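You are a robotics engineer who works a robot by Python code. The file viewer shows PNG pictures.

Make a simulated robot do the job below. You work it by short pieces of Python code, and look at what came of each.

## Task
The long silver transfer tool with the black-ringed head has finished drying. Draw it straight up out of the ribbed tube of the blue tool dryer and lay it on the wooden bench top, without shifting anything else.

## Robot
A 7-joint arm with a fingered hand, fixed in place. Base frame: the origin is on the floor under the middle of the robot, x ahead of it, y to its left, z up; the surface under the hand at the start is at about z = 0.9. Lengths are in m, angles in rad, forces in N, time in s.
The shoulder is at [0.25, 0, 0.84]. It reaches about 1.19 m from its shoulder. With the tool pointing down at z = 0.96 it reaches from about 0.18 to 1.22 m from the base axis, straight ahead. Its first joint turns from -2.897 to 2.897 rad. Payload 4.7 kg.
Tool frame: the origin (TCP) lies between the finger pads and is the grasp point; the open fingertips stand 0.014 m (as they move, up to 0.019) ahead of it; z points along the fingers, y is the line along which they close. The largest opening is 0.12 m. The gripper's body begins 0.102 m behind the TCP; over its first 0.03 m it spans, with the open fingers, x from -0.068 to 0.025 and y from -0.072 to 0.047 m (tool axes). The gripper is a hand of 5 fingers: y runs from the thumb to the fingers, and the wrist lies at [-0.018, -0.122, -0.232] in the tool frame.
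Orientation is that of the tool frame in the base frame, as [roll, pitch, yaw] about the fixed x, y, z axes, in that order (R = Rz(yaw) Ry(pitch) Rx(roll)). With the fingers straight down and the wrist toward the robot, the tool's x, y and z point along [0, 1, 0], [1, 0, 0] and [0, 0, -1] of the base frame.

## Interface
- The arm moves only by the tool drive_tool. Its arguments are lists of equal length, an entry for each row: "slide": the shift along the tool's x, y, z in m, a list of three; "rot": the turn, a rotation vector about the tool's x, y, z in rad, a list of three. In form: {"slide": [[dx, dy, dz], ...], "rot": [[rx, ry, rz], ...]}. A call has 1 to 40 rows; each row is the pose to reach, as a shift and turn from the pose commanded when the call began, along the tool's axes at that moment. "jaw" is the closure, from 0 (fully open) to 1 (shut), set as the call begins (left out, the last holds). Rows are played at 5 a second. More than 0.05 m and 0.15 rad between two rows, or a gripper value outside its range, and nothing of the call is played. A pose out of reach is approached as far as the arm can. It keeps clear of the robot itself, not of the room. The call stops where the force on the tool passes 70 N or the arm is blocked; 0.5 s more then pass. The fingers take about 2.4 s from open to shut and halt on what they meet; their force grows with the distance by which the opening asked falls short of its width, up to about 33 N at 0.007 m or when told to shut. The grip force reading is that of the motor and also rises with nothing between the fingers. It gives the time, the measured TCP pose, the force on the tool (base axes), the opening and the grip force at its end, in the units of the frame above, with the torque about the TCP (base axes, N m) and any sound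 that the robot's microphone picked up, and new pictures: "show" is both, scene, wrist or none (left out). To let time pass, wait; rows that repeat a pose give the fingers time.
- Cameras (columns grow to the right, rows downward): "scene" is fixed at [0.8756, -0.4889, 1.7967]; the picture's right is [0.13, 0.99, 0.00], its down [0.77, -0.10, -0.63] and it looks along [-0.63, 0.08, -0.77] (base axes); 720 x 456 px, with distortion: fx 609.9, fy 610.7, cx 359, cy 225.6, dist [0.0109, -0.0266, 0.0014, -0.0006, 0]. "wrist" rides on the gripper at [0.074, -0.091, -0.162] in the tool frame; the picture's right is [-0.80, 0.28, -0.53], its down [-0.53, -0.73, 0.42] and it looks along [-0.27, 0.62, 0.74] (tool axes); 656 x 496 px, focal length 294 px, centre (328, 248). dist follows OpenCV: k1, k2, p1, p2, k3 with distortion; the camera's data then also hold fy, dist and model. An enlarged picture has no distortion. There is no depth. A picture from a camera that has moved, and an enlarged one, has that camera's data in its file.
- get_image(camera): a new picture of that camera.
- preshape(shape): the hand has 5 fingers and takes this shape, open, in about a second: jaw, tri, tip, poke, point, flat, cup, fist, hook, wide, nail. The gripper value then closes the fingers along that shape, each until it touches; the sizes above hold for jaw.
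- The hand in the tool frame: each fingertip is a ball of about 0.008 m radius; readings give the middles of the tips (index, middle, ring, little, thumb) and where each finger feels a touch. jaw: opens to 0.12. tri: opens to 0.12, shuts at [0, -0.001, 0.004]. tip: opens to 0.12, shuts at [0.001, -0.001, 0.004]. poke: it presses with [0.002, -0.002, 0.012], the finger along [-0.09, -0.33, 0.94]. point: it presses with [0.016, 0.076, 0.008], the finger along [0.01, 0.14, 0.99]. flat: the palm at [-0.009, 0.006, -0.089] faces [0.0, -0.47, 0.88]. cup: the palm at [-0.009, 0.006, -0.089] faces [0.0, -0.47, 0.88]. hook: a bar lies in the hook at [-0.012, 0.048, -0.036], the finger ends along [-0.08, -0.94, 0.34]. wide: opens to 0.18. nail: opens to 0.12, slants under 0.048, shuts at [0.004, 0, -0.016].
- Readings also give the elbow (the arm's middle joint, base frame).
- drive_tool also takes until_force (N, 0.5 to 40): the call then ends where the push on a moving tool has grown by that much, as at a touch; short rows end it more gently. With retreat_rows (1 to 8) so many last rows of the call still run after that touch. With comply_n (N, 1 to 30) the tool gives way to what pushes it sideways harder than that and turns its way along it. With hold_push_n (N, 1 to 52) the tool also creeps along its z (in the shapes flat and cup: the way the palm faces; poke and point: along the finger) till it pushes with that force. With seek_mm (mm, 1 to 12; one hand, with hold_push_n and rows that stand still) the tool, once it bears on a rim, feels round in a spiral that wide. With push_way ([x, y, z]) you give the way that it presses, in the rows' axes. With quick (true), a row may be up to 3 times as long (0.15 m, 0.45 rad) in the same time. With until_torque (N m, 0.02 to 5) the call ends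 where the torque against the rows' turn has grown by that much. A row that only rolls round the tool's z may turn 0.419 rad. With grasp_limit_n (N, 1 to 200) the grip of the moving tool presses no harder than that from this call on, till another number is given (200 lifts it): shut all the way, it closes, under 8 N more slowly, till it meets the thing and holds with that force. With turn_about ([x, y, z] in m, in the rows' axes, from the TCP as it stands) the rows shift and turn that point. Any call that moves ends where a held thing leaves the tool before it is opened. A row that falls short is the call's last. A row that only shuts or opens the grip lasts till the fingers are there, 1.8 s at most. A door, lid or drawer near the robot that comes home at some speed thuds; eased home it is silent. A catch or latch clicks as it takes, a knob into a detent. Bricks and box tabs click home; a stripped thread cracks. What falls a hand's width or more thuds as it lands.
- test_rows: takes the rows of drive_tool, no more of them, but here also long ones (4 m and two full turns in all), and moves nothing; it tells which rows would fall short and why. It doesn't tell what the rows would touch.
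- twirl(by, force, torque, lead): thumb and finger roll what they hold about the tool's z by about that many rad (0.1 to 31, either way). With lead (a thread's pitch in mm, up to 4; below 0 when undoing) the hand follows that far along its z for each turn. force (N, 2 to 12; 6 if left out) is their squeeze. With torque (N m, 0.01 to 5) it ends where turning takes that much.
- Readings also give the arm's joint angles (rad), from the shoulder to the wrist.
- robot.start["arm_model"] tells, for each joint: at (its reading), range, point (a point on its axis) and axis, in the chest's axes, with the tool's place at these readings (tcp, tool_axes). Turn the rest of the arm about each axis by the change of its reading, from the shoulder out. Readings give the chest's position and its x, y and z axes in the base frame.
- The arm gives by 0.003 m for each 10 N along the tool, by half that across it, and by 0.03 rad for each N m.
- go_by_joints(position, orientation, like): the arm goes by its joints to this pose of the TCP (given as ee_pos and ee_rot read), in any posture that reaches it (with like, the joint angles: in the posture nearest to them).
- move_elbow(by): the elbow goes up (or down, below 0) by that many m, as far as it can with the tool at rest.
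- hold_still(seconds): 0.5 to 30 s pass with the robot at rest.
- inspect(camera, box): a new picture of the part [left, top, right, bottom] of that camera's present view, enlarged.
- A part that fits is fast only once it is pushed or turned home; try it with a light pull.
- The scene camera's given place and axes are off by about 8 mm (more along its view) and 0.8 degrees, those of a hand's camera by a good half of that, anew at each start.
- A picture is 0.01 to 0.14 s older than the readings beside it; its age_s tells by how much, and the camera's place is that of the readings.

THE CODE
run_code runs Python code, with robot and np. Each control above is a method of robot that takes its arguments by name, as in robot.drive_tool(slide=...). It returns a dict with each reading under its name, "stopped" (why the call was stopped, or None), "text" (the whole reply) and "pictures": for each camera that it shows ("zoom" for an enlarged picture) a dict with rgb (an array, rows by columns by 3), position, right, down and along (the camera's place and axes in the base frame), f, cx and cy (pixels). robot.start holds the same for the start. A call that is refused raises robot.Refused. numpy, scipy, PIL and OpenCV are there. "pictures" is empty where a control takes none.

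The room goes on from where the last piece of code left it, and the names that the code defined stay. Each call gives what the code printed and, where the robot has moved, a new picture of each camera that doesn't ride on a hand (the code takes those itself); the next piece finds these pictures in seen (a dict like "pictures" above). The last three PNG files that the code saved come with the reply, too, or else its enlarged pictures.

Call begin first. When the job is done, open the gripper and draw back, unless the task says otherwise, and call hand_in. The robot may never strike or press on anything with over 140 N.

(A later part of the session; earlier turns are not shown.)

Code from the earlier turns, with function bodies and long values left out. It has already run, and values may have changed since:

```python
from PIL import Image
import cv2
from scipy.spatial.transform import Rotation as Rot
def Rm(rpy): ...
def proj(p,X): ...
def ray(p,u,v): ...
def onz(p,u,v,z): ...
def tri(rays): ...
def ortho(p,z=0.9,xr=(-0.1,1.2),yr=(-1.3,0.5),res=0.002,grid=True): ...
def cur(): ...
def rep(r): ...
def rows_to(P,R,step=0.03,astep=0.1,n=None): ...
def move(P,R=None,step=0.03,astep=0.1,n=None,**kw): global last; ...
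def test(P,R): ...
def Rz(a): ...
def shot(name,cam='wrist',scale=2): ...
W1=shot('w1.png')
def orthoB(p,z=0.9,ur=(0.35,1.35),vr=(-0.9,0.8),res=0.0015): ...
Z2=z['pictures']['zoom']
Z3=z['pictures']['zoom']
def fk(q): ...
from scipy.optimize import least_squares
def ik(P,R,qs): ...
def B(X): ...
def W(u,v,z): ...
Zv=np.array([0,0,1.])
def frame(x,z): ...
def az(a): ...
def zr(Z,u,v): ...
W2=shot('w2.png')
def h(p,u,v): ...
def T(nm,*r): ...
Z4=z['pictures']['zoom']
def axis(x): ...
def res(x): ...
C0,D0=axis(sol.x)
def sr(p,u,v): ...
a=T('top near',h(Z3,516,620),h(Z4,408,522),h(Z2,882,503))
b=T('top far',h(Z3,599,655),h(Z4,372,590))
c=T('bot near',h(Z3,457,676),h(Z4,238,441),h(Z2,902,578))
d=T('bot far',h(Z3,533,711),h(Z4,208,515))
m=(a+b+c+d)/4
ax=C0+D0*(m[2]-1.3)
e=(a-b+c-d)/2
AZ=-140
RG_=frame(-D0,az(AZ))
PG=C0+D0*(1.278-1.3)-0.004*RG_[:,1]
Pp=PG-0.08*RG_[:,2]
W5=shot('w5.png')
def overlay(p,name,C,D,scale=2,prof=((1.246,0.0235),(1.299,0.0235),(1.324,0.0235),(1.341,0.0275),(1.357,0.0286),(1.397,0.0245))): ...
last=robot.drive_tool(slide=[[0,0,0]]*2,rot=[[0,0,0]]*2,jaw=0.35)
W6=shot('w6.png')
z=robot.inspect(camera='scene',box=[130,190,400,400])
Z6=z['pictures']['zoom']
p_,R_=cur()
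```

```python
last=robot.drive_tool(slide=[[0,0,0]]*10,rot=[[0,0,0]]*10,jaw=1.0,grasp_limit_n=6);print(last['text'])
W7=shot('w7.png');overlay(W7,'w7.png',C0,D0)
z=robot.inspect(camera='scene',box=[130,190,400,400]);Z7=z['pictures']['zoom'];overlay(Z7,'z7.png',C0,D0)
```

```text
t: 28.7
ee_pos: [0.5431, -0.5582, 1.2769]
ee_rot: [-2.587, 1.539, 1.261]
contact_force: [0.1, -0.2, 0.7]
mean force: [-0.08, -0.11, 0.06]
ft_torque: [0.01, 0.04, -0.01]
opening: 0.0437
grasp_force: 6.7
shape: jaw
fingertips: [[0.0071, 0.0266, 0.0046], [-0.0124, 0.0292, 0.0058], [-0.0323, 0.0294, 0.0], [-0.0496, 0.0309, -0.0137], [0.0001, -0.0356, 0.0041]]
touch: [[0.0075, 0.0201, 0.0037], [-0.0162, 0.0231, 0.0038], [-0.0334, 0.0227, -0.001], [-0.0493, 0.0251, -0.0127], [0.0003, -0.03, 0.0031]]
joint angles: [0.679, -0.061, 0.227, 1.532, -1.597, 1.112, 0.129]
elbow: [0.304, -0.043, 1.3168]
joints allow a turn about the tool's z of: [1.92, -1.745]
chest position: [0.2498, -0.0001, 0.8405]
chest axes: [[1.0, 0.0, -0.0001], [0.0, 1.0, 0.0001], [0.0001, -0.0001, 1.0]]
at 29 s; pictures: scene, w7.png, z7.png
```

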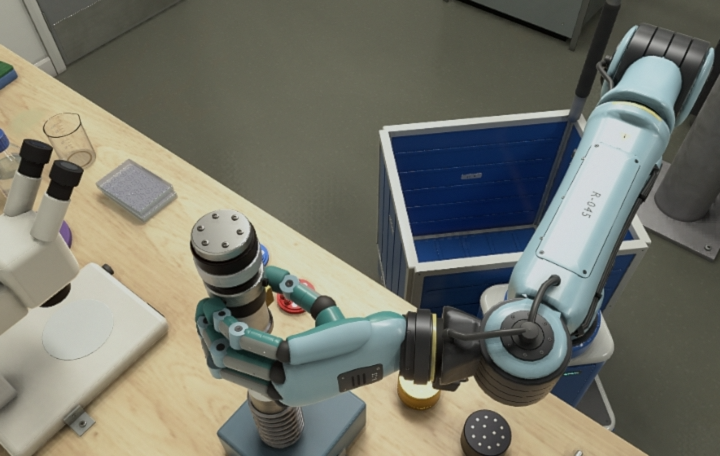

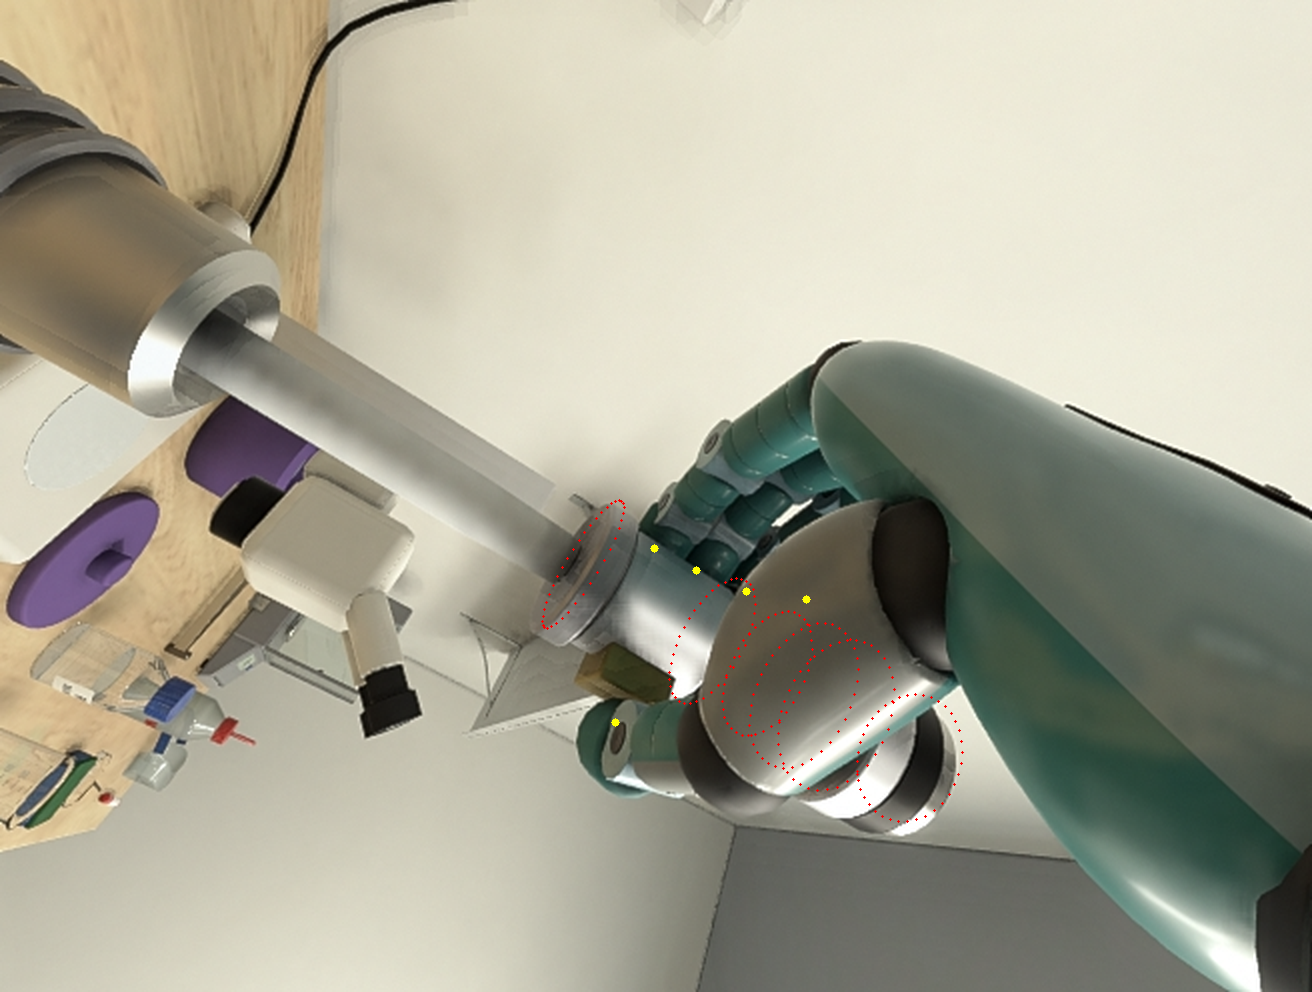

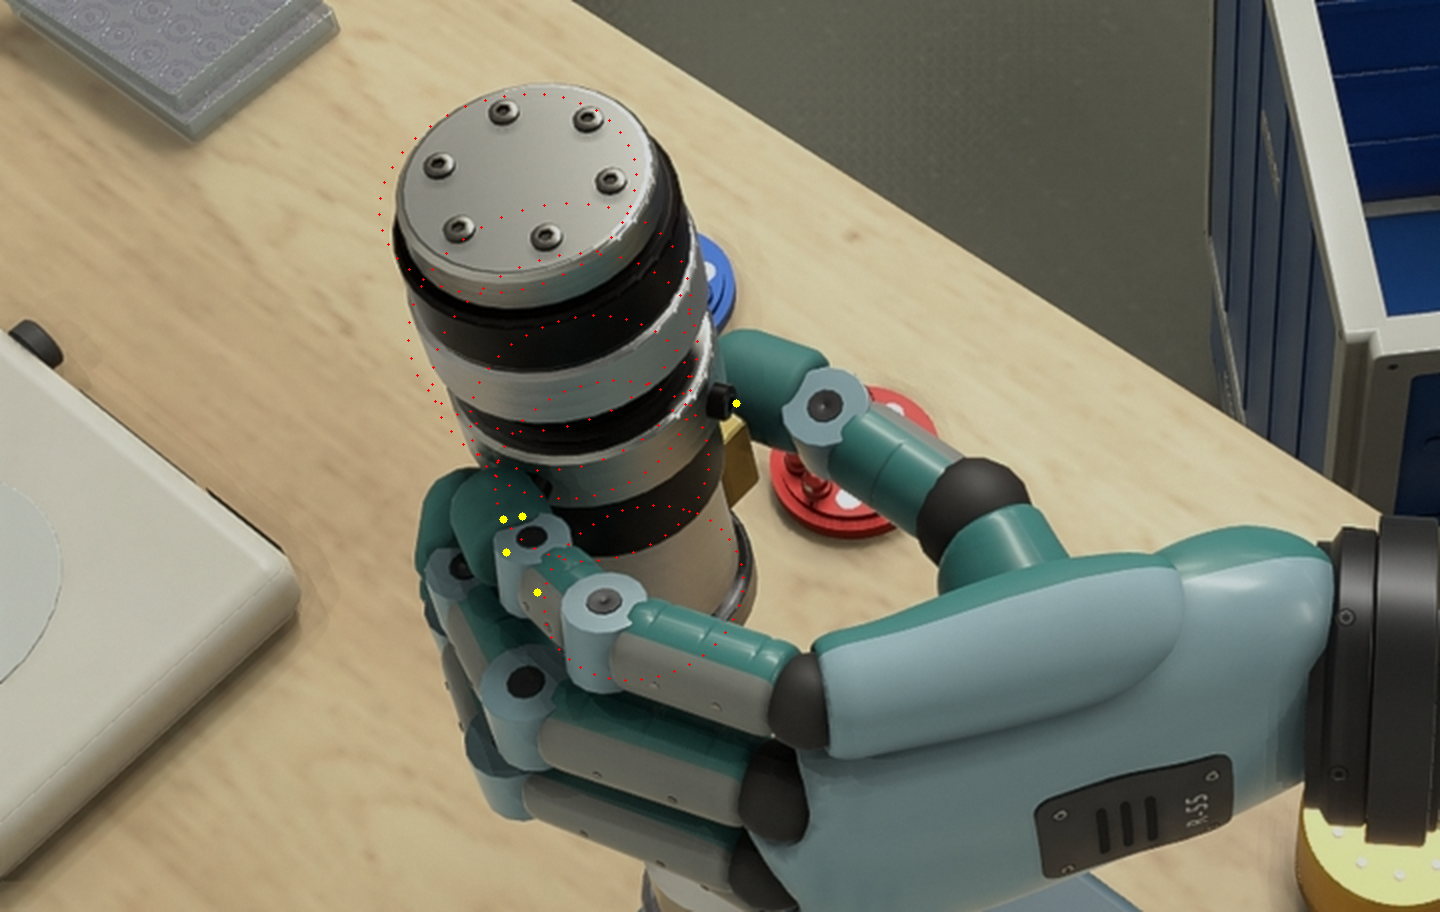

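```python
last=robot.drive_tool(slide=[[0,0,0]]*6,rot=[[0,0,0]]*6,jaw=1.0,grasp_limit_n=200);print(last['text'])
p_,R_=cur();PGR=p_.copy();RGR=R_.copy()
move(p_+[0,0,0.012],R_,step=0.004,until_force=15)
last=robot.hold_still(seconds=2);print(last['text'])
W8=shot('w8.png')
```

```text
t: 30.0
ee_pos: [0.543, -0.5581, 1.2768]
ee_rot: [-2.396, 1.534, 1.45]
contact_force: [-0.2, 0.9, 0.6]
mean force: [-0.61, 0.28, -0.26]
ft_torque: [0.17, 0.17, 0.0]
opening: 0.0382
grasp_force: 32.9
shape: jaw
fingertips: [[0.0068, 0.0263, 0.0043], [-0.0126, 0.0276, 0.0051], [-0.0323, 0.0294, 0.0], [-0.0496, 0.0309, -0.0137], [-0.0006, -0.0335, 0.0032]]
touch: [[0.0072, 0.0208, 0.0047], [-0.0168, 0.0228, 0.0038], [-0.0324, 0.0235, -0.0006], [-0.0491, 0.0251, -0.013], [-0.0004, -0.0291, 0.0036]]
joint angles: [0.679, -0.059, 0.225, 1.532, -1.593, 1.112, 0.12]
elbow: [0.3028, -0.0431, 1.3195]
joints allow a turn about the tool's z of: [1.92, -1.745]
chest position: [0.2498, -0.0001, 0.8405]
chest axes: [[1.0, 0.0, -0.0001], [0.0, 1.0, 0.0001], [0.0001, -0.0001, 1.0]]
t 31.3 stop None pos [ 0.5443 -0.5579  1.2909] rot [-2.357  1.533  1.49 ] F [-0.4, 1.1, -6.6] T [0.24, 0.22, 0.02] open 0.0384 g 33.1 q [0.679, -0.054, 0.213, 1.511, -1.578, 1.108, 0.089] elb [0.3022, -0.0404, 1.3195]
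t: 33.3
ee_pos: [0.5442, -0.558, 1.2908]
ee_rot: [-2.357, 1.533, 1.49]
contact_force: [-0.5, 1.5, -7.0]
mean force: [-0.76, 1.2, -6.38]
ft_torque: [0.24, 0.26, 0.04]
opening: 0.0383
grasp_force: 33.0
shape: jaw
fingertips: [[0.0071, 0.0263, 0.004], [-0.0126, 0.0276, 0.0051], [-0.0325, 0.0295, -0.0008], [-0.0496, 0.0309, -0.0137], [0.0012, -0.0338, 0.0027]]
touch: [[0.007, 0.0204, 0.0032], [-0.0161, 0.0232, 0.0039], [-0.0328, 0.0224, -0.0012], [-0.0501, 0.0252, -0.0121], [0.0011, -0.0292, 0.0035]]
joint angles: [0.679, -0.054, 0.213, 1.511, -1.578, 1.108, 0.089]
elbow: [0.3022, -0.0404, 1.3195]
chest position: [0.2499, -0.0001, 0.8405]
chest axes: [[1.0, 0.0, -0.0002], [0.0, 1.0, 0.0002], [0.0002, -0.0002, 1.0]]
at 33 s; pictures: scene, w8.png
```

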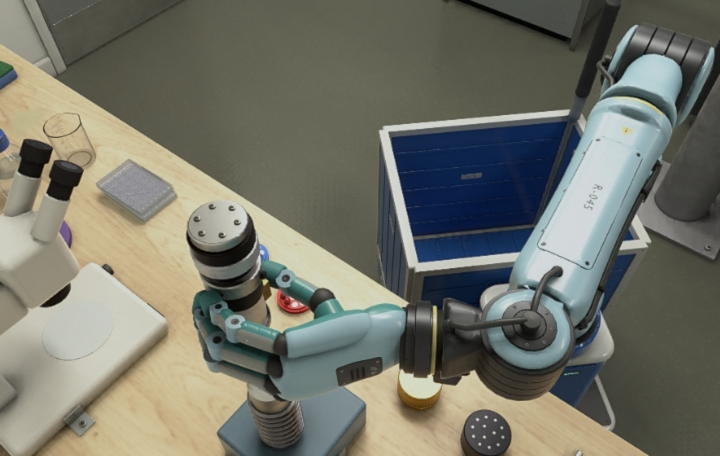

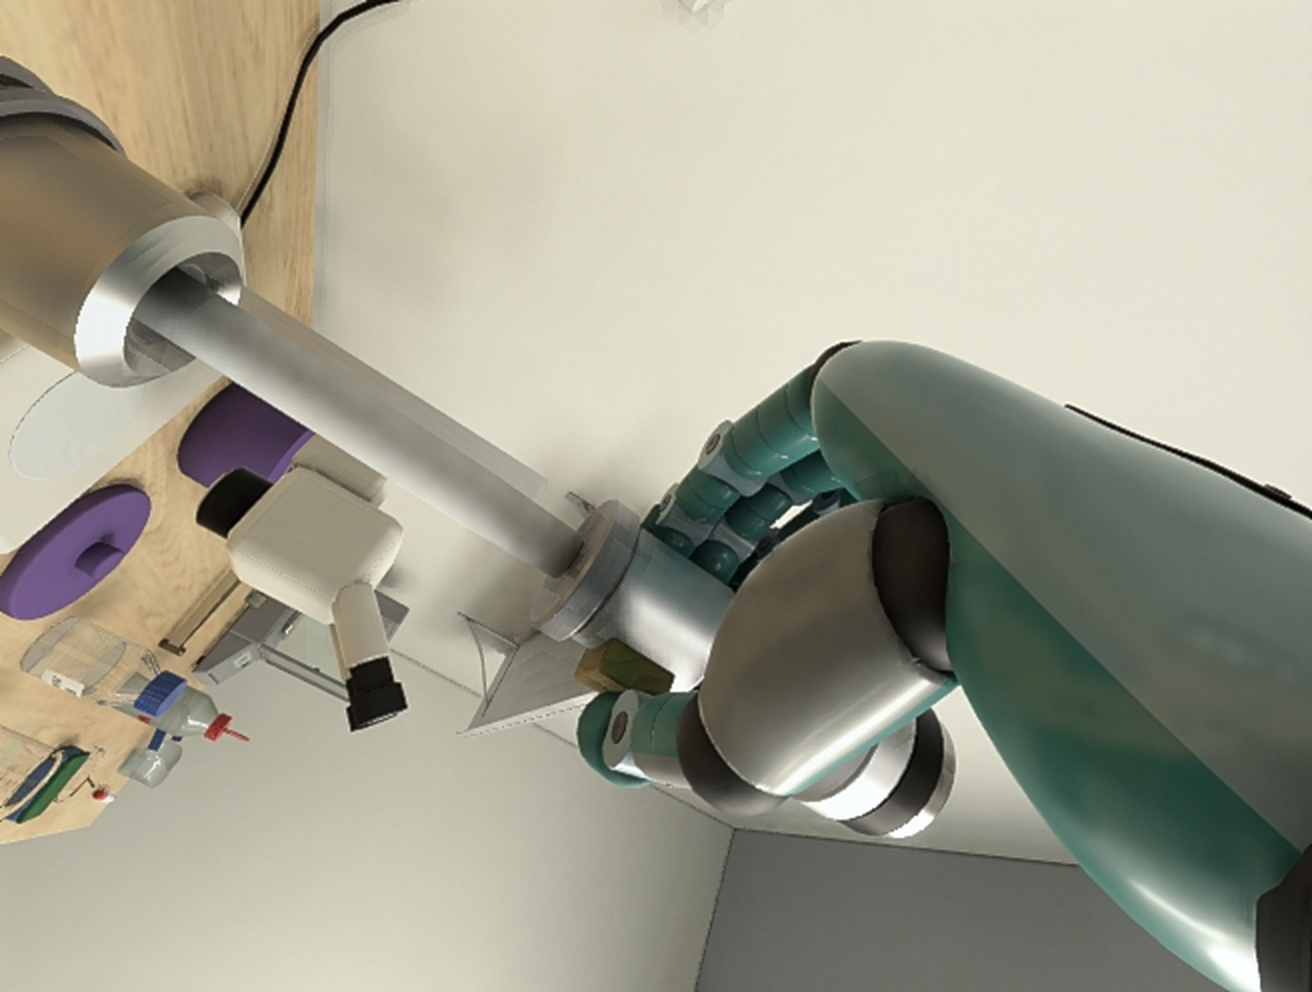

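```python
TC=T('tube top',h(W1,544,495),h(W2,336,516),h(W5,212,467),h(W6,210,336),h(W8,168,303))
p_,R_=cur()
print('hand x',R_[:,0],'y',R_[:,1],'z',R_[:,2])
RV=frame(-Zv,az(AZ))
move([0.5475,-0.5535,1.294],RV,n=5)
last=robot.hold_still(seconds=2);print(last['text'])
W9=shot('w9.png')
```

```text
tube top [ 0.5492 -0.5527  1.128 ] B [ 0.779 -0.003  1.128] [0.0029 0.001  0.0009 0.0004 0.0018]
hand x [ 0.00304976  0.03766406 -0.9992858 ] y [ 0.64838474 -0.76084455 -0.02669814] z [-0.76130672 -0.64784024 -0.02674119]
t 34.7 stop None pos [ 0.5469 -0.5544  1.294 ] rot [-1.787  1.57   2.051] F [-1.1, 0.8, -6.2] T [0.29, 0.25, 0.0] open 0.0378 g 32.9 q [0.665, -0.056, 0.222, 1.517, -1.621, 1.136, 0.124] elb [0.3024, -0.041, 1.3191]
t: 36.7
ee_pos: [0.547, -0.5544, 1.294]
ee_rot: [-2.229, 1.569, 1.612]
contact_force: [-0.9, 1.4, -6.3]
mean force: [-0.82, 1.21, -6.17]
ft_torque: [0.3, 0.2, -0.02]
opening: 0.0378
grasp_force: 32.9
shape: jaw
fingertips: [[0.0071, 0.0263, 0.004], [-0.0126, 0.0276, 0.0051], [-0.0325, 0.0295, -0.0008], [-0.0496, 0.0309, -0.0137], [-0.0004, -0.0346, 0.0036]]
touch: [[0.0075, 0.0218, 0.0042], [-0.0153, 0.0235, 0.004], [-0.0327, 0.0231, -0.0005], [-0.0492, 0.0254, -0.0121], [-0.0002, -0.0297, 0.003]]
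joint angles: [0.665, -0.056, 0.222, 1.517, -1.621, 1.136, 0.124]
elbow: [0.3024, -0.041, 1.3191]
chest position: [0.2498, -0.0001, 0.8405]
chest axes: [[1.0, 0.0, -0.0002], [0.0, 1.0, 0.0002], [0.0002, -0.0002, 1.0]]
at 37 s; pictures: scene, w9.png
```

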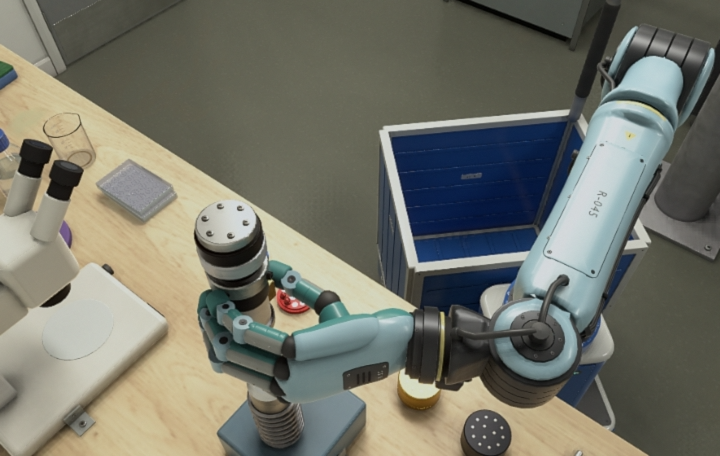

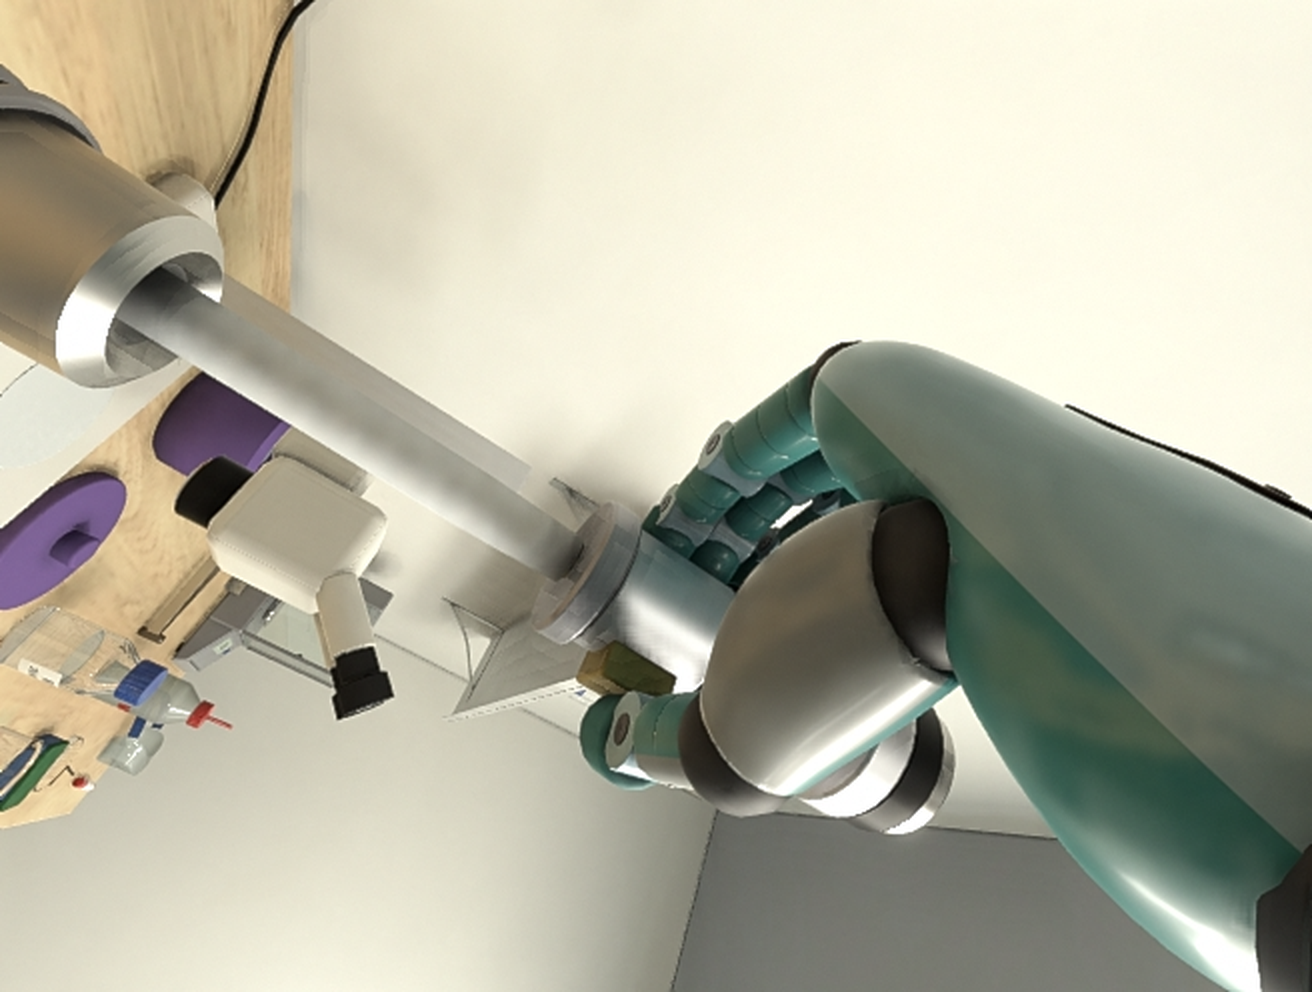

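```python
def ft(n=4):
    global last
    Ts=[];Fs=[]
    for i in range(n):
        last=robot.hold_still(seconds=0.5);Ts.append(last['ft_torque']);Fs.append(last['mean force'])
    p_,R_=cur();F=np.mean(Fs,0);Tq=np.mean(Ts,0)
    print('F',F.round(2),'T',Tq.round(3),'T tool',(R_.T@Tq).round(3),'open',last['opening'],'touch',last.get('touch'))
    return F,Tq
for i in range(3):
    last=robot.drive_tool(slide=[[0,0,0]]*2,rot=[[0,0,-0.01],[0,0,-0.02]])
    F,Tq=ft(3)
    if np.linalg.norm(Tq)<0.08:break
rep(last);print(last['fingertips'])
W10=shot('w10.png')
```

```text
F [-0.58  0.62 -6.21] T [0.2   0.127 0.   ] T tool [-0.     0.032 -0.235] open 0.0378 touch [[0.0076, 0.0211, 0.0037], [-0.016, 0.0226, 0.0043], [-0.032, 0.0232, -0.001], [-0.05, 0.025, -0.0122], [0.0, -0.0291, 0.0033]]
F [-0.16  0.63 -6.35] T [ 0.093  0.05  -0.013] T tool [ 0.013  0.022 -0.104] open 0.0376 touch [[0.0072, 0.0211, 0.0042], [-0.016, 0.0236, 0.0033], [-0.0315, 0.0231, -0.0011], [-0.0494, 0.0244, -0.0132], [0.0005, -0.0283, 0.0025]]
F [-0.04 -0.03 -5.98] T [-0.023  0.023 -0.007] T tool [ 0.008 -0.033  0.003] open 0.0368 touch [[0.0074, 0.0209, 0.004], [-0.0167, 0.0229, 0.0038], [-0.0319, 0.0223, -0.0012], [-0.0495, 0.0239, -0.0133], [0.0002, -0.0283, 0.0028]]
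t 43.4 stop None pos [ 0.5467 -0.5546  1.2907] rot [-1.6    1.527  2.239] F [-0.2, 1.0, -5.7] T [-0.04, 0.06, 0.02] open 0.0368 g 32.6 q [0.667, -0.049, 0.213, 1.508, -1.588, 1.131, 0.065] elb [0.3057, -0.0436, 1.3162]
[[0.0069, 0.0257, 0.0055], [-0.0132, 0.0273, 0.0043], [-0.0311, 0.0284, 0.0001], [-0.0498, 0.0285, -0.0145], [0.001, -0.0358, 0.0035]]
at 43 s; pictures: scene, w10.png
```

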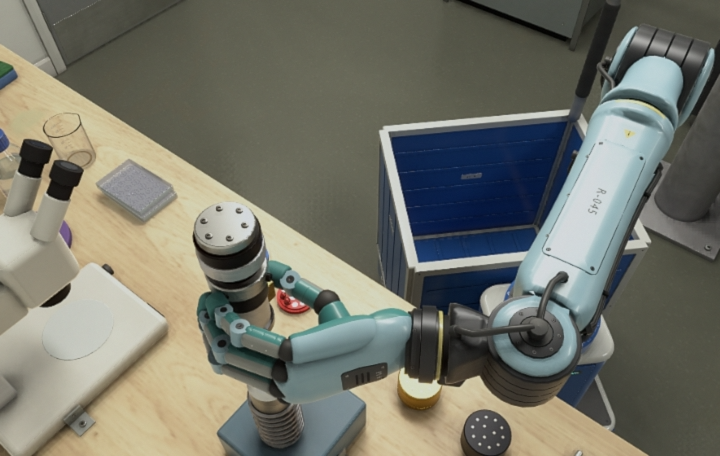

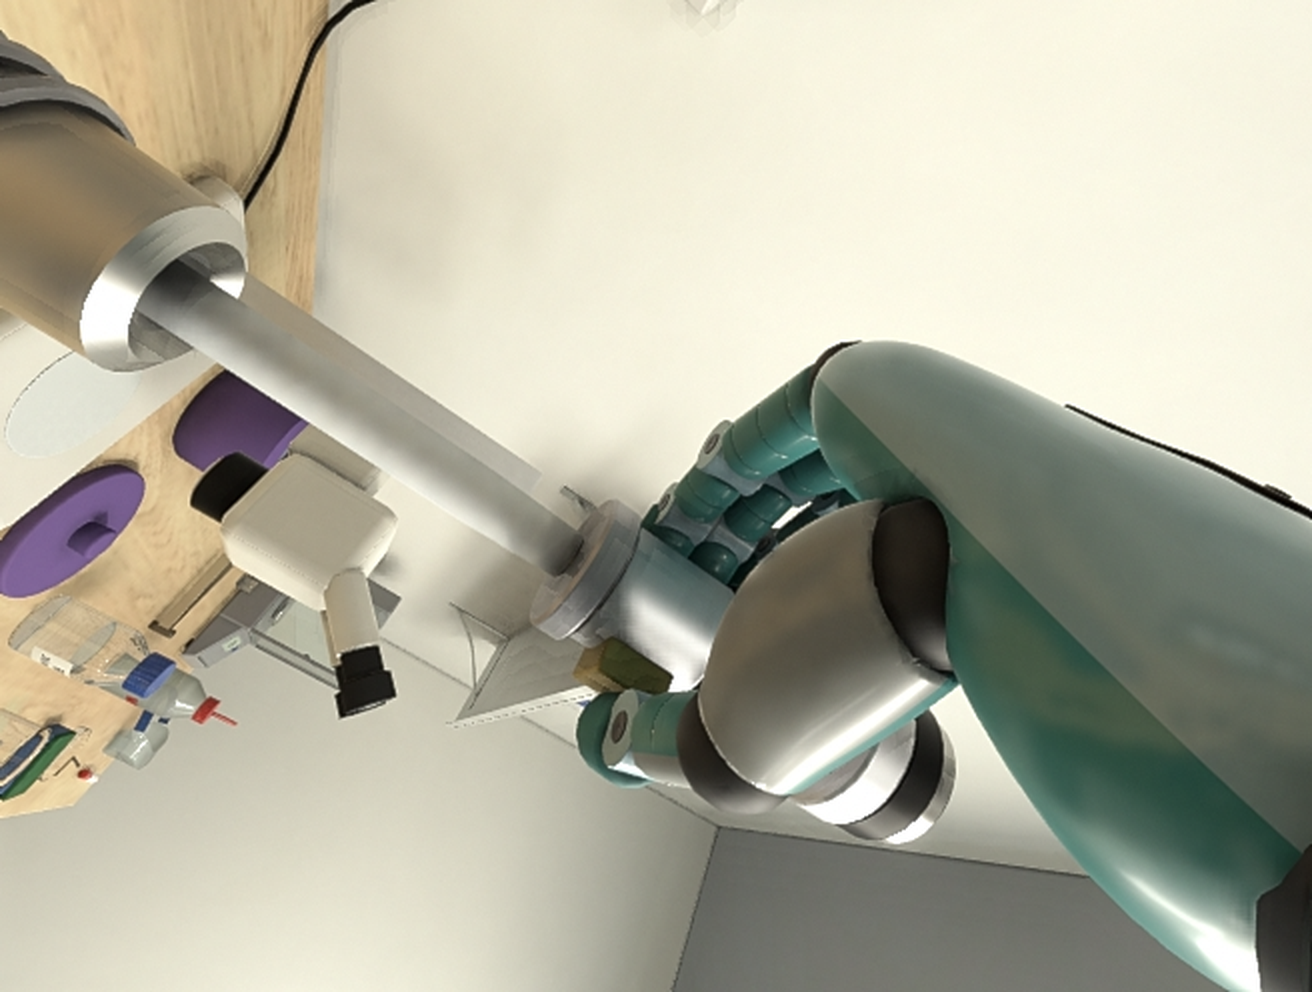

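```python
p_,RL=cur();XY=p_[:2].copy()
test([*XY,1.53],RL)
for zt in [1.33,1.37,1.41]:
    move([*XY,zt],RL,step=0.008,until_force=8)
    F,Tq=ft(2)
    if last['stopped'] or np.hypot(F[0],F[1])>3: break
W11=shot('w11.png')
```

```text
every row is in reach
fingertips at the last pose, as now bent (base frame): [[0.56, -0.578, 1.524], [0.561, -0.579, 1.544], [0.567, -0.578, 1.563], [0.579, -0.569, 1.581], [0.522, -0.531, 1.533]]
t 45.5 stop None pos [ 0.5481 -0.5535  1.3314] rot [-1.6    1.527  2.239] F [-0.6, -1.0, -5.9] T [-0.04, 0.03, -0.01] open 0.0371 g 32.9 q [0.665, -0.023, 0.171, 1.436, -1.546, 1.133, -0.033] elb [0.3054, -0.0432, 1.3203]
F [-0.12  0.1  -6.04] T [-0.025  0.005 -0.03 ] T tool [ 0.031 -0.019  0.016] open 0.0371 touch [[0.0065, 0.0212, 0.004], [-0.0173, 0.0236, 0.003], [-0.0323, 0.0228, -0.0009], [-0.0508, 0.0238, -0.0123], [-0.0001, -0.0289, 0.0035]]
t 48.6 stop None pos [ 0.5455 -0.5547  1.371 ] rot [-1.6    1.527  2.239] F [-0.5, 0.2, -5.3] T [-0.03, 0.04, -0.04] open 0.0371 g 33.2 q [0.668, 0.005, 0.129, 1.361, -1.504, 1.133, -0.131] elb [0.3097, -0.0467, 1.3205]
F [-0.03  0.06 -6.32] T [-0.005  0.05   0.005] T tool [-0.003 -0.042 -0.028] open 0.0371 touch [[0.0075, 0.0205, 0.0038], [-0.0172, 0.0233, 0.0041], [-0.0323, 0.023, -0.0011], [-0.05, 0.0233, -0.0138], [-0.0003, -0.0291, 0.0032]]
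t 52.0 stop stopped in row 5: the force on the tool changed by as much as was asked; the commanded pose now lies on the row's line, as far along as the tool got pos [ 0.5445 -0.5532  1.4154] rot [-1.449  1.514  2.393] F [-1.4, 2.5, 9.9] T [0.42, 0.49, 0.08] open 0.0148 g 33.3 q [0.67, 0.045, 0.08, 1.267, -1.454, 1.141, -0.258] elb [0.3169, -0.0523, 1.3206]
F [-2.04  1.18 10.18] T [0.09  0.545 0.055] T tool [-0.038 -0.362 -0.419] open 0.0071 touch [[0.0131, 0.0214, -0.057], None, None, [-0.0598, 0.0194, -0.0805], [0.0, -0.0213, -0.0449]]
at 53 s; pictures: scene, w11.png
```

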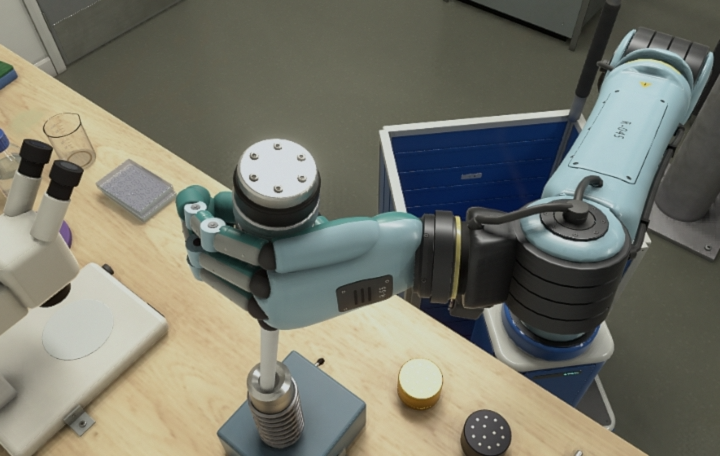

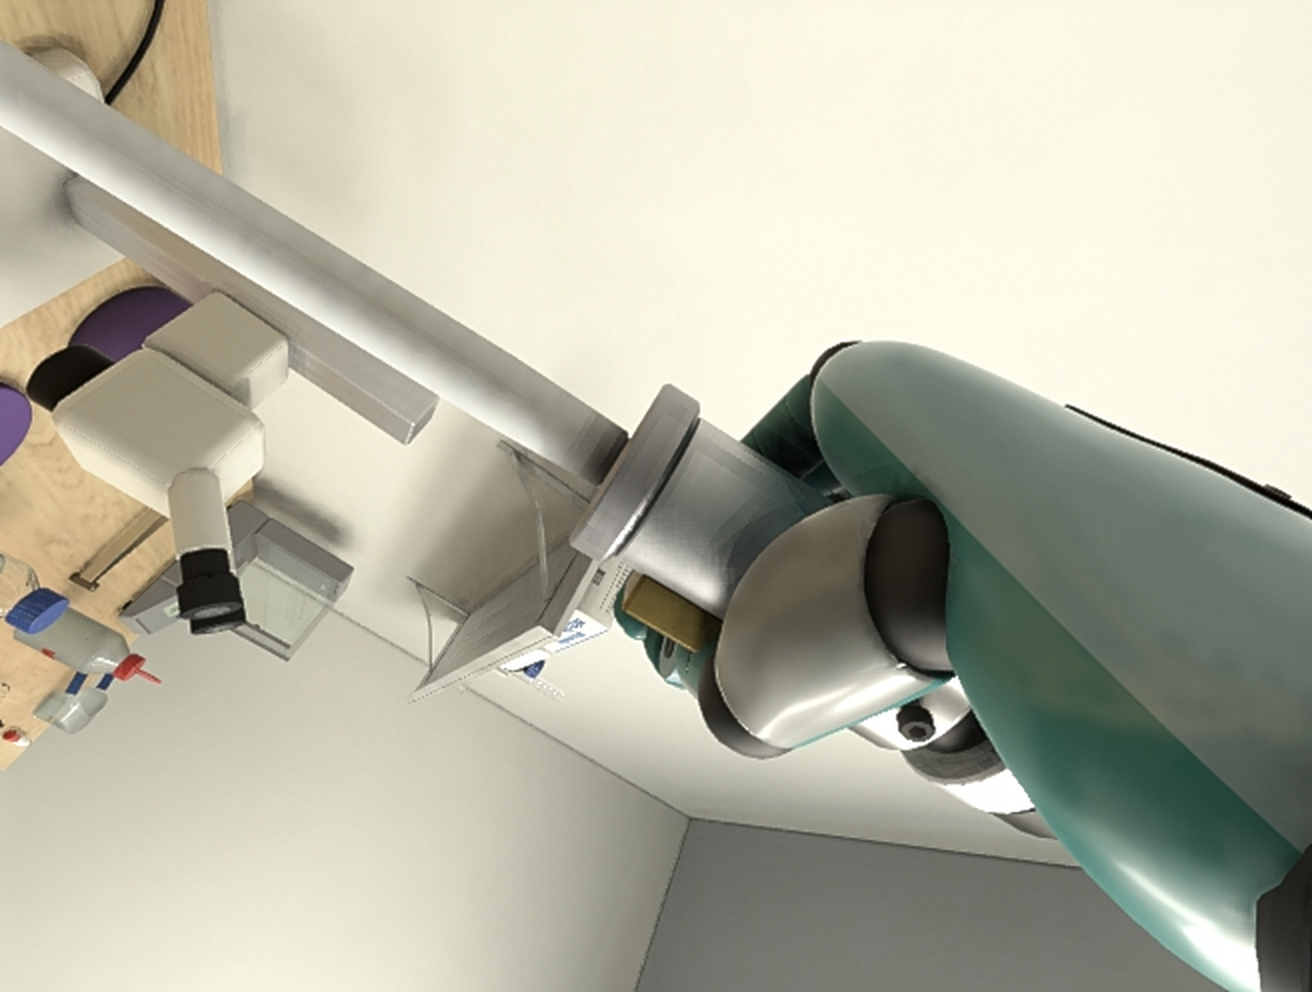

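```python
print(last['text'])
z=robot.inspect(camera='scene',box=[220,320,340,420]);Z8=z['pictures']['zoom'];im=Image.fromarray(Z8['rgb']);im.resize((im.width*2,im.height*2),Image.LANCZOS).save('z8.png')
z=robot.inspect(camera='scene',box=[150,120,450,350]);Z9=z['pictures']['zoom'];im=Image.fromarray(Z9['rgb']);im.resize((im.width*2,im.height*2),Image.LANCZOS).save('z9.png')
```

```text
t: 53.1
ee_pos: [0.5432, -0.5537, 1.4155]
ee_rot: [-1.408, 1.512, 2.433]
contact_force: [-2.0, 0.4, 10.8]
mean force: [-1.93, 1.28, 10.53]
ft_torque: [-0.05, 0.5, 0.05]
opening: 0.0071
grasp_force: 33.1
shape: jaw
fingertips: [[0.0066, -0.0007, 0.0012], [-0.0122, 0.0089, 0.0034], [-0.0322, 0.0127, -0.0003], [-0.0507, 0.0254, -0.0152], [-0.0061, 0.0006, -0.0042]]
touch: [[0.0131, 0.0214, -0.057], -, -, [-0.0598, 0.0194, -0.0805], [0.0, -0.0213, -0.0449]]
joint angles: [0.67, 0.044, 0.08, 1.269, -1.459, 1.14, -0.26]
elbow: [0.3159, -0.0515, 1.3185]
chest position: [0.2496, 0.0001, 0.8406]
chest axes: [[1.0, 0.0, 0.0002], [0.0, 1.0, -0.0002], [-0.0002, 0.0002, 1.0]]
at 53 s; pictures: z8.png, z9.png
```

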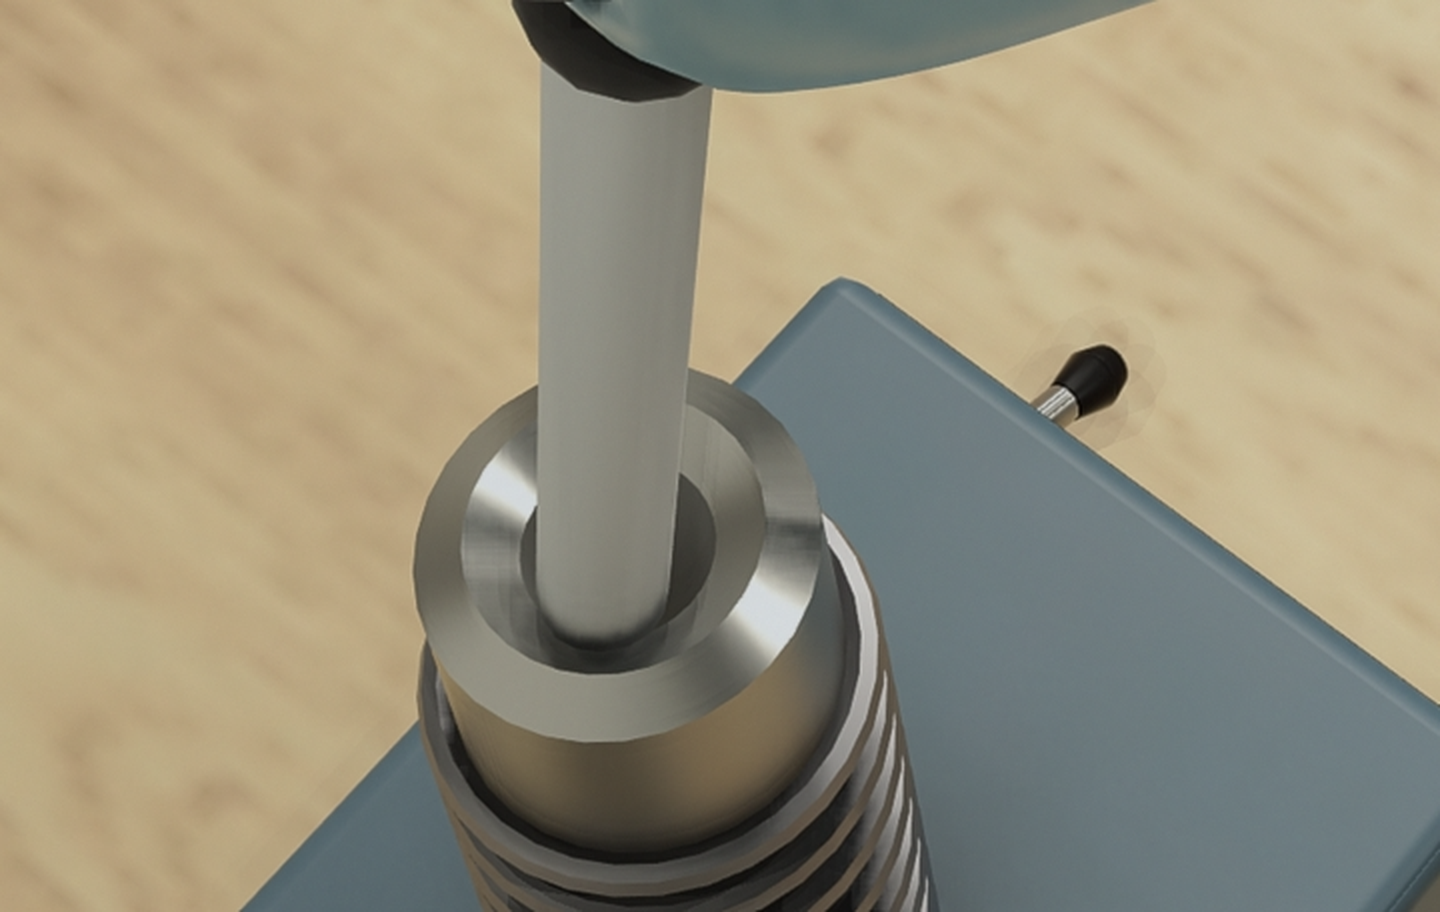

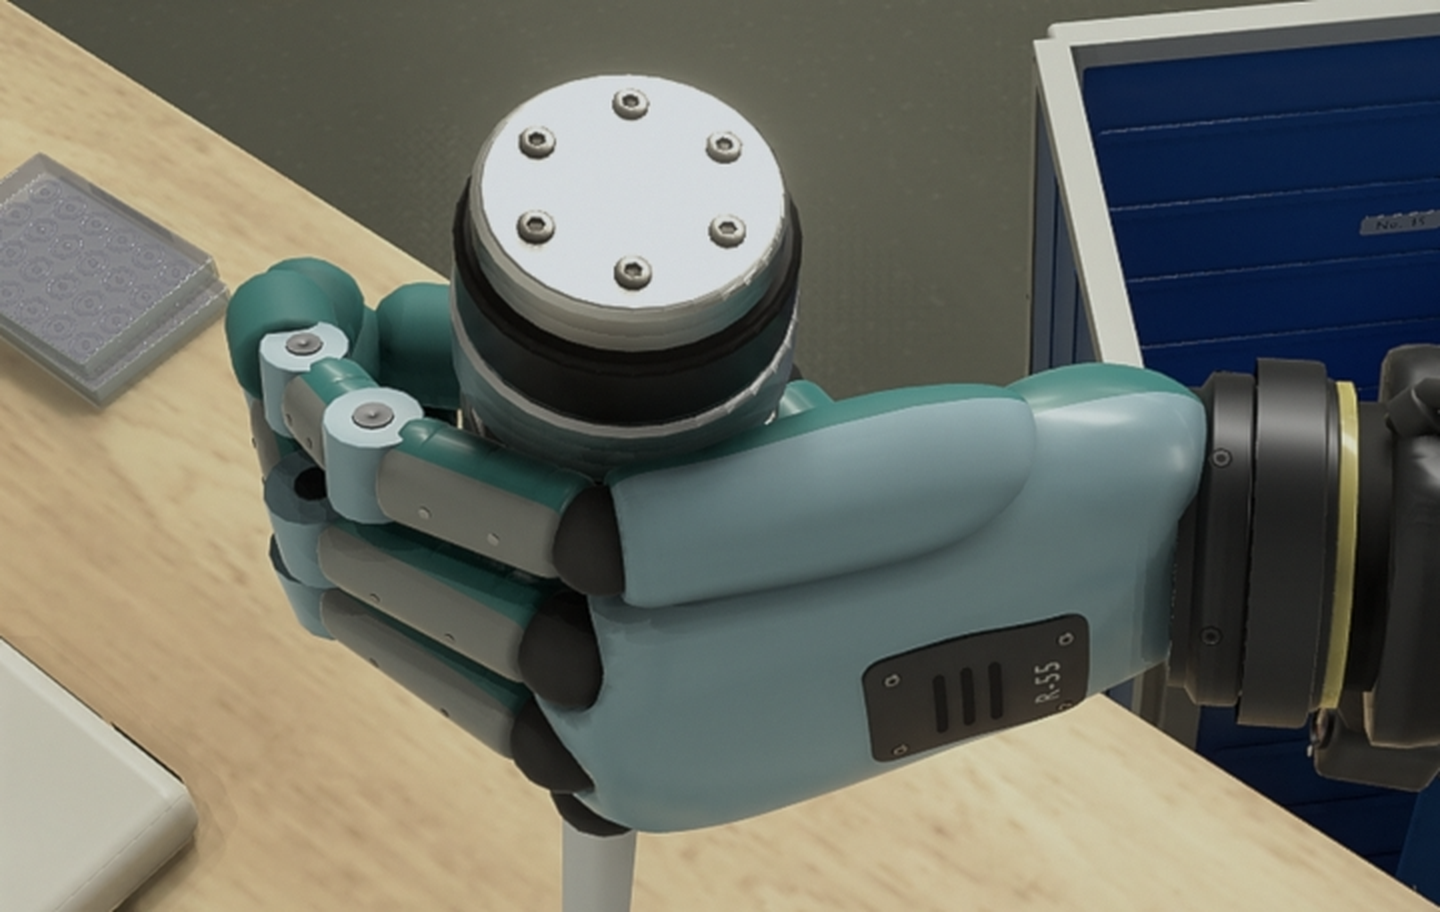

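```python
def fit_axis(sil,z0,x0):
    rad={'silver':0.0211,'black':0.0235,'ring':0.0286,'rod':0.0088,'flange':0.0235}
    def ax(x):
        d=np.array([x[2],x[3],1.]);return np.array([x[0],x[1],z0]),d/np.linalg.norm(d)
    def res(x):
        c,d=ax(x);out=[]
        for p,u,v,k in sil:
            o,r=h(p,u,v);n=np.cross(r,d);n/=np.linalg.norm(n)
            out.append(abs((o-c)@n)-rad[k])
        return np.array(out)
    s=least_squares(res,x0);print((s.fun*1000).round(1));return ax(s.x)
sil2=[(W11,5,45,'rod'),(W11,300,232,'rod'),(W11,622,430,'rod'),(W11,5,130,'rod'),(W11,590,482,'rod'),(W11,705,422,'silver'),(W11,790,472,'silver'),(W11,622,557,'silver'),
(Z8,541,100,'rod'),(Z8,537,560,'rod'),(Z8,711,100,'rod'),(Z8,672,560,'rod'),(Z9,454,245,'ring'),(Z9,802,235,'ring')]
C1,D1=fit_axis(sil2,1.41,[0.585,-0.52,0.12,0.1])
p_,R_=cur()
print(C1,D1,np.degrees(np.arccos(D1[2])),'at tube',C1+D1*(1.12-1.41)/D1[2])
print('in tool',R_.T@(C1-p_),R_.T@D1)
def s_on(p,u,v,C,D):
    o,r=h(p,u,v);t=np.linalg.lstsq(np.stack([r,-D],1),C-o,rcond=None)[0];return t[1]
sf=(s_on(W11,668,385,C1,D1)+s_on(W11,572,542,C1,D1))/2
print('flange lo',sf,C1+D1*sf,R_.T@(C1+D1*sf-p_))
st=s_on(Z9,632,188,C1,D1);print('top',st,C1+D1*st)
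```

```text
[-0.2 -1.2 -1.1 -0.9 -1.1 -0.6  0.1 -1.3  0.  -0.4  0.1 -0.3 -0.9 -0.6]
[ 0.58686102 -0.51817493  1.41      ] [0.10950237 0.12603928 0.98596315] 9.611292808840812 at tube [ 0.55465324 -0.5552467   1.12      ]
in tool [ 0.00490097  0.00122459 -0.0563298 ] [-0.98432526 -0.08312802 -0.15554268]
flange lo -0.040083300810430364 [ 0.58247181 -0.523227    1.37047934] [ 0.04435597  0.00455664 -0.05009513]
top 0.1139462152735978 [ 0.5993384  -0.50381324  1.52234677]
at 53 s; pictures: none, as the robot has not moved
```

```python
for i in range(3):
    last=robot.drive_tool(slide=[[0,0,0]]*2,rot=[[0,0,-0.0075],[0,0,-0.015]])
    F,Tq=ft(2)
    if F@cur()[1][:,1]>-0.8:break
rep(last)
def pivot(pt,w,n,shift=(0,0,0),**kw):
    global last
    p0,R0=cur();sl=[];ro=[]
    for i in range(n):
        s=(i+1)/n;Q=Rot.from_rotvec(np.array(w)*s).as_matrix()
        P=pt+Q@(p0-pt)+np.array(shift)*s
        sl.append(list(map(float,R0.T@(P-p0))));ro.append(list(map(float,R0.T@np.array(w)*s)))
    last=robot.drive_tool(slide=sl,rot=ro,**kw);rep(last);return last
TIP=C1+D1*(1.126-1.41)/D1[2]
wup=np.cross(D1,Zv);wup=wup/np.linalg.norm(wup)*np.arccos(D1[2])
pivot(TIP,wup/3,6,until_force=10)
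F,Tq=ft(2)
z=robot.inspect(camera='scene',box=[220,320,340,420]);Z8b=z['pictures']['zoom'];Image.fromarray(Z8b['rgb']).save('z8.png')
```

```text
F [-1.38  0.94 10.7 ] T [0.155 0.345 0.01 ] T tool [-0.002 -0.166 -0.34 ] open 0.0059 touch [[0.01, 0.0211, -0.0584], None, None, [-0.0599, 0.0199, -0.0817], [-0.0009, -0.0208, -0.0457]]
F [-0.92  0.2  11.3 ] T [-0.07   0.19  -0.015] T tool [ 0.028 -0.189 -0.068] open 0.0051 touch [[0.0108, 0.0215, -0.0588], None, None, [-0.0599, 0.0192, -0.0818], [-0.0004, -0.0215, -0.0459]]
F [-0.42 -0.09 13.58] T [-0.045  0.035 -0.055] T tool [ 0.06  -0.051  0.012] open 0.0058 touch [[0.0102, 0.0208, -0.0601], None, None, [-0.0608, 0.0174, -0.083], [-0.0005, -0.021, -0.0455]]
t 58.9 stop None pos [ 0.5454 -0.5543  1.4158] rot [-1.443  1.488  2.393] F [0.1, 0.2, 11.7] T [0.0, 0.06, -0.04] open 0.0058 g 33.4 q [0.668, 0.054, 0.075, 1.257, -1.44, 1.15, -0.293] elb [0.313, -0.0525, 1.3195]
t 60.6 stop None pos [ 0.5345 -0.5658  1.4138] rot [-2.055  1.458  1.784] F [-0.8, -0.4, 10.9] T [0.15, 0.01, 0.01] open 0.0058 g 32.7 q [0.703, 0.073, 0.058, 1.22, -1.351, 1.138, -0.342] elb [0.3197, -0.0576, 1.3196]
F [-1.12  0.36 11.18] T [ 0.14   0.035 -0.005] T tool [ 0.005  0.064 -0.13 ] open 0.0058 touch [[0.0104, 0.021, -0.0588], None, None, [-0.0609, 0.0168, -0.0856], [-0.0011, -0.0214, -0.0467]]
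at 62 s; pictures: scene, z8.png
```

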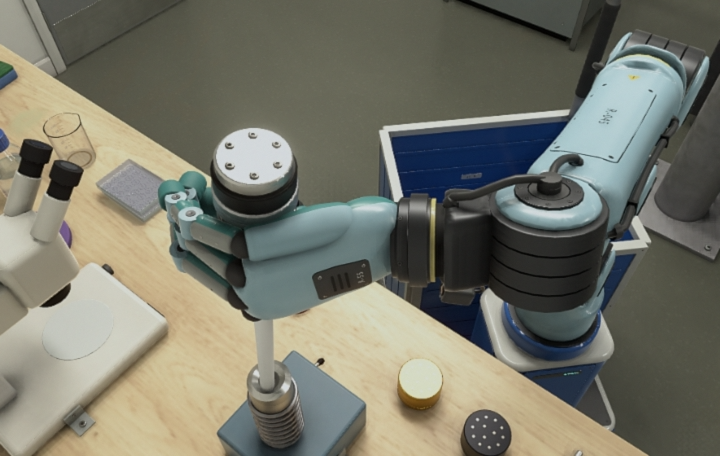

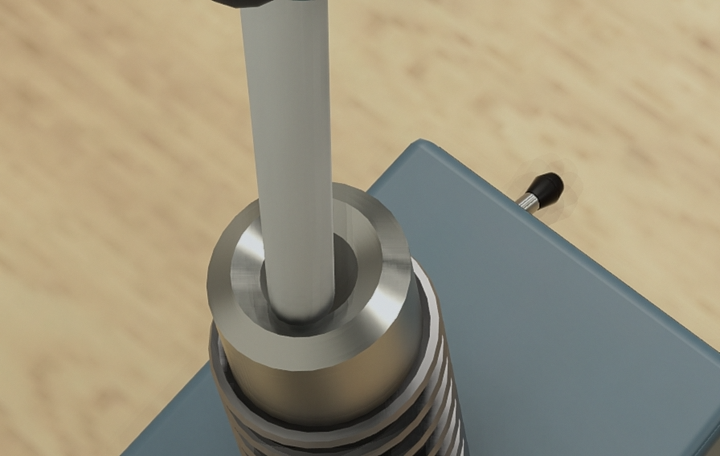

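```python
pivot(TIP,wup/3,6,until_force=10)
F,Tq=ft(2)
pivot(TIP,wup/3,6,until_force=10)
F,Tq=ft(2)
z=robot.inspect(camera='scene',box=[220,320,340,420]);Z8c=z['pictures']['zoom'];im=Image.fromarray(Z8c['rgb']);im.resize((im.width*2,im.height*2),Image.LANCZOS).save('z8.png')
z=robot.inspect(camera='scene',box=[80,80,380,310]);Z9c=z['pictures']['zoom'];im=Image.fromarray(Z9c['rgb']);im.resize((im.width*2,im.height*2),Image.LANCZOS).save('z9.png')
W12=shot('w12.png')
```

```text
t 63.4 stop None pos [ 0.5245 -0.5784  1.4122] rot [-2.38   1.421  1.461] F [-1.5, -1.0, 8.8] T [0.06, 0.13, 0.0] open 0.0053 g 32.8 q [0.742, 0.089, 0.042, 1.19, -1.274, 1.119, -0.374] elb [0.3212, -0.0651, 1.3181]
F [-1.5  -0.64  8.98] T [ 0.05   0.11  -0.015] T tool [ 0.032 -0.05  -0.107] open 0.0053 touch [[0.0101, 0.0211, -0.0597], None, None, [-0.0605, 0.0183, -0.0843], [-0.0009, -0.0213, -0.0462]]
t 66.2 stop None pos [ 0.5134 -0.5905  1.4098] rot [-2.534  1.38   1.305] F [-1.7, -1.9, 8.5] T [-0.18, 0.08, -0.04] open 0.0049 g 33.2 q [0.777, 0.106, 0.03, 1.161, -1.206, 1.11, -0.405] elb [0.3247, -0.0696, 1.317]
F [-2.08 -1.48  7.56] T [-0.02  0.11 -0.02] T tool [ 0.039 -0.094 -0.051] open 0.0049 touch [[0.0117, 0.0213, -0.0589], None, None, [-0.0597, 0.0165, -0.0849], [-0.0018, -0.0208, -0.0473]]
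at 67 s; pictures: scene, z8.png, z9.png, w12.png
```

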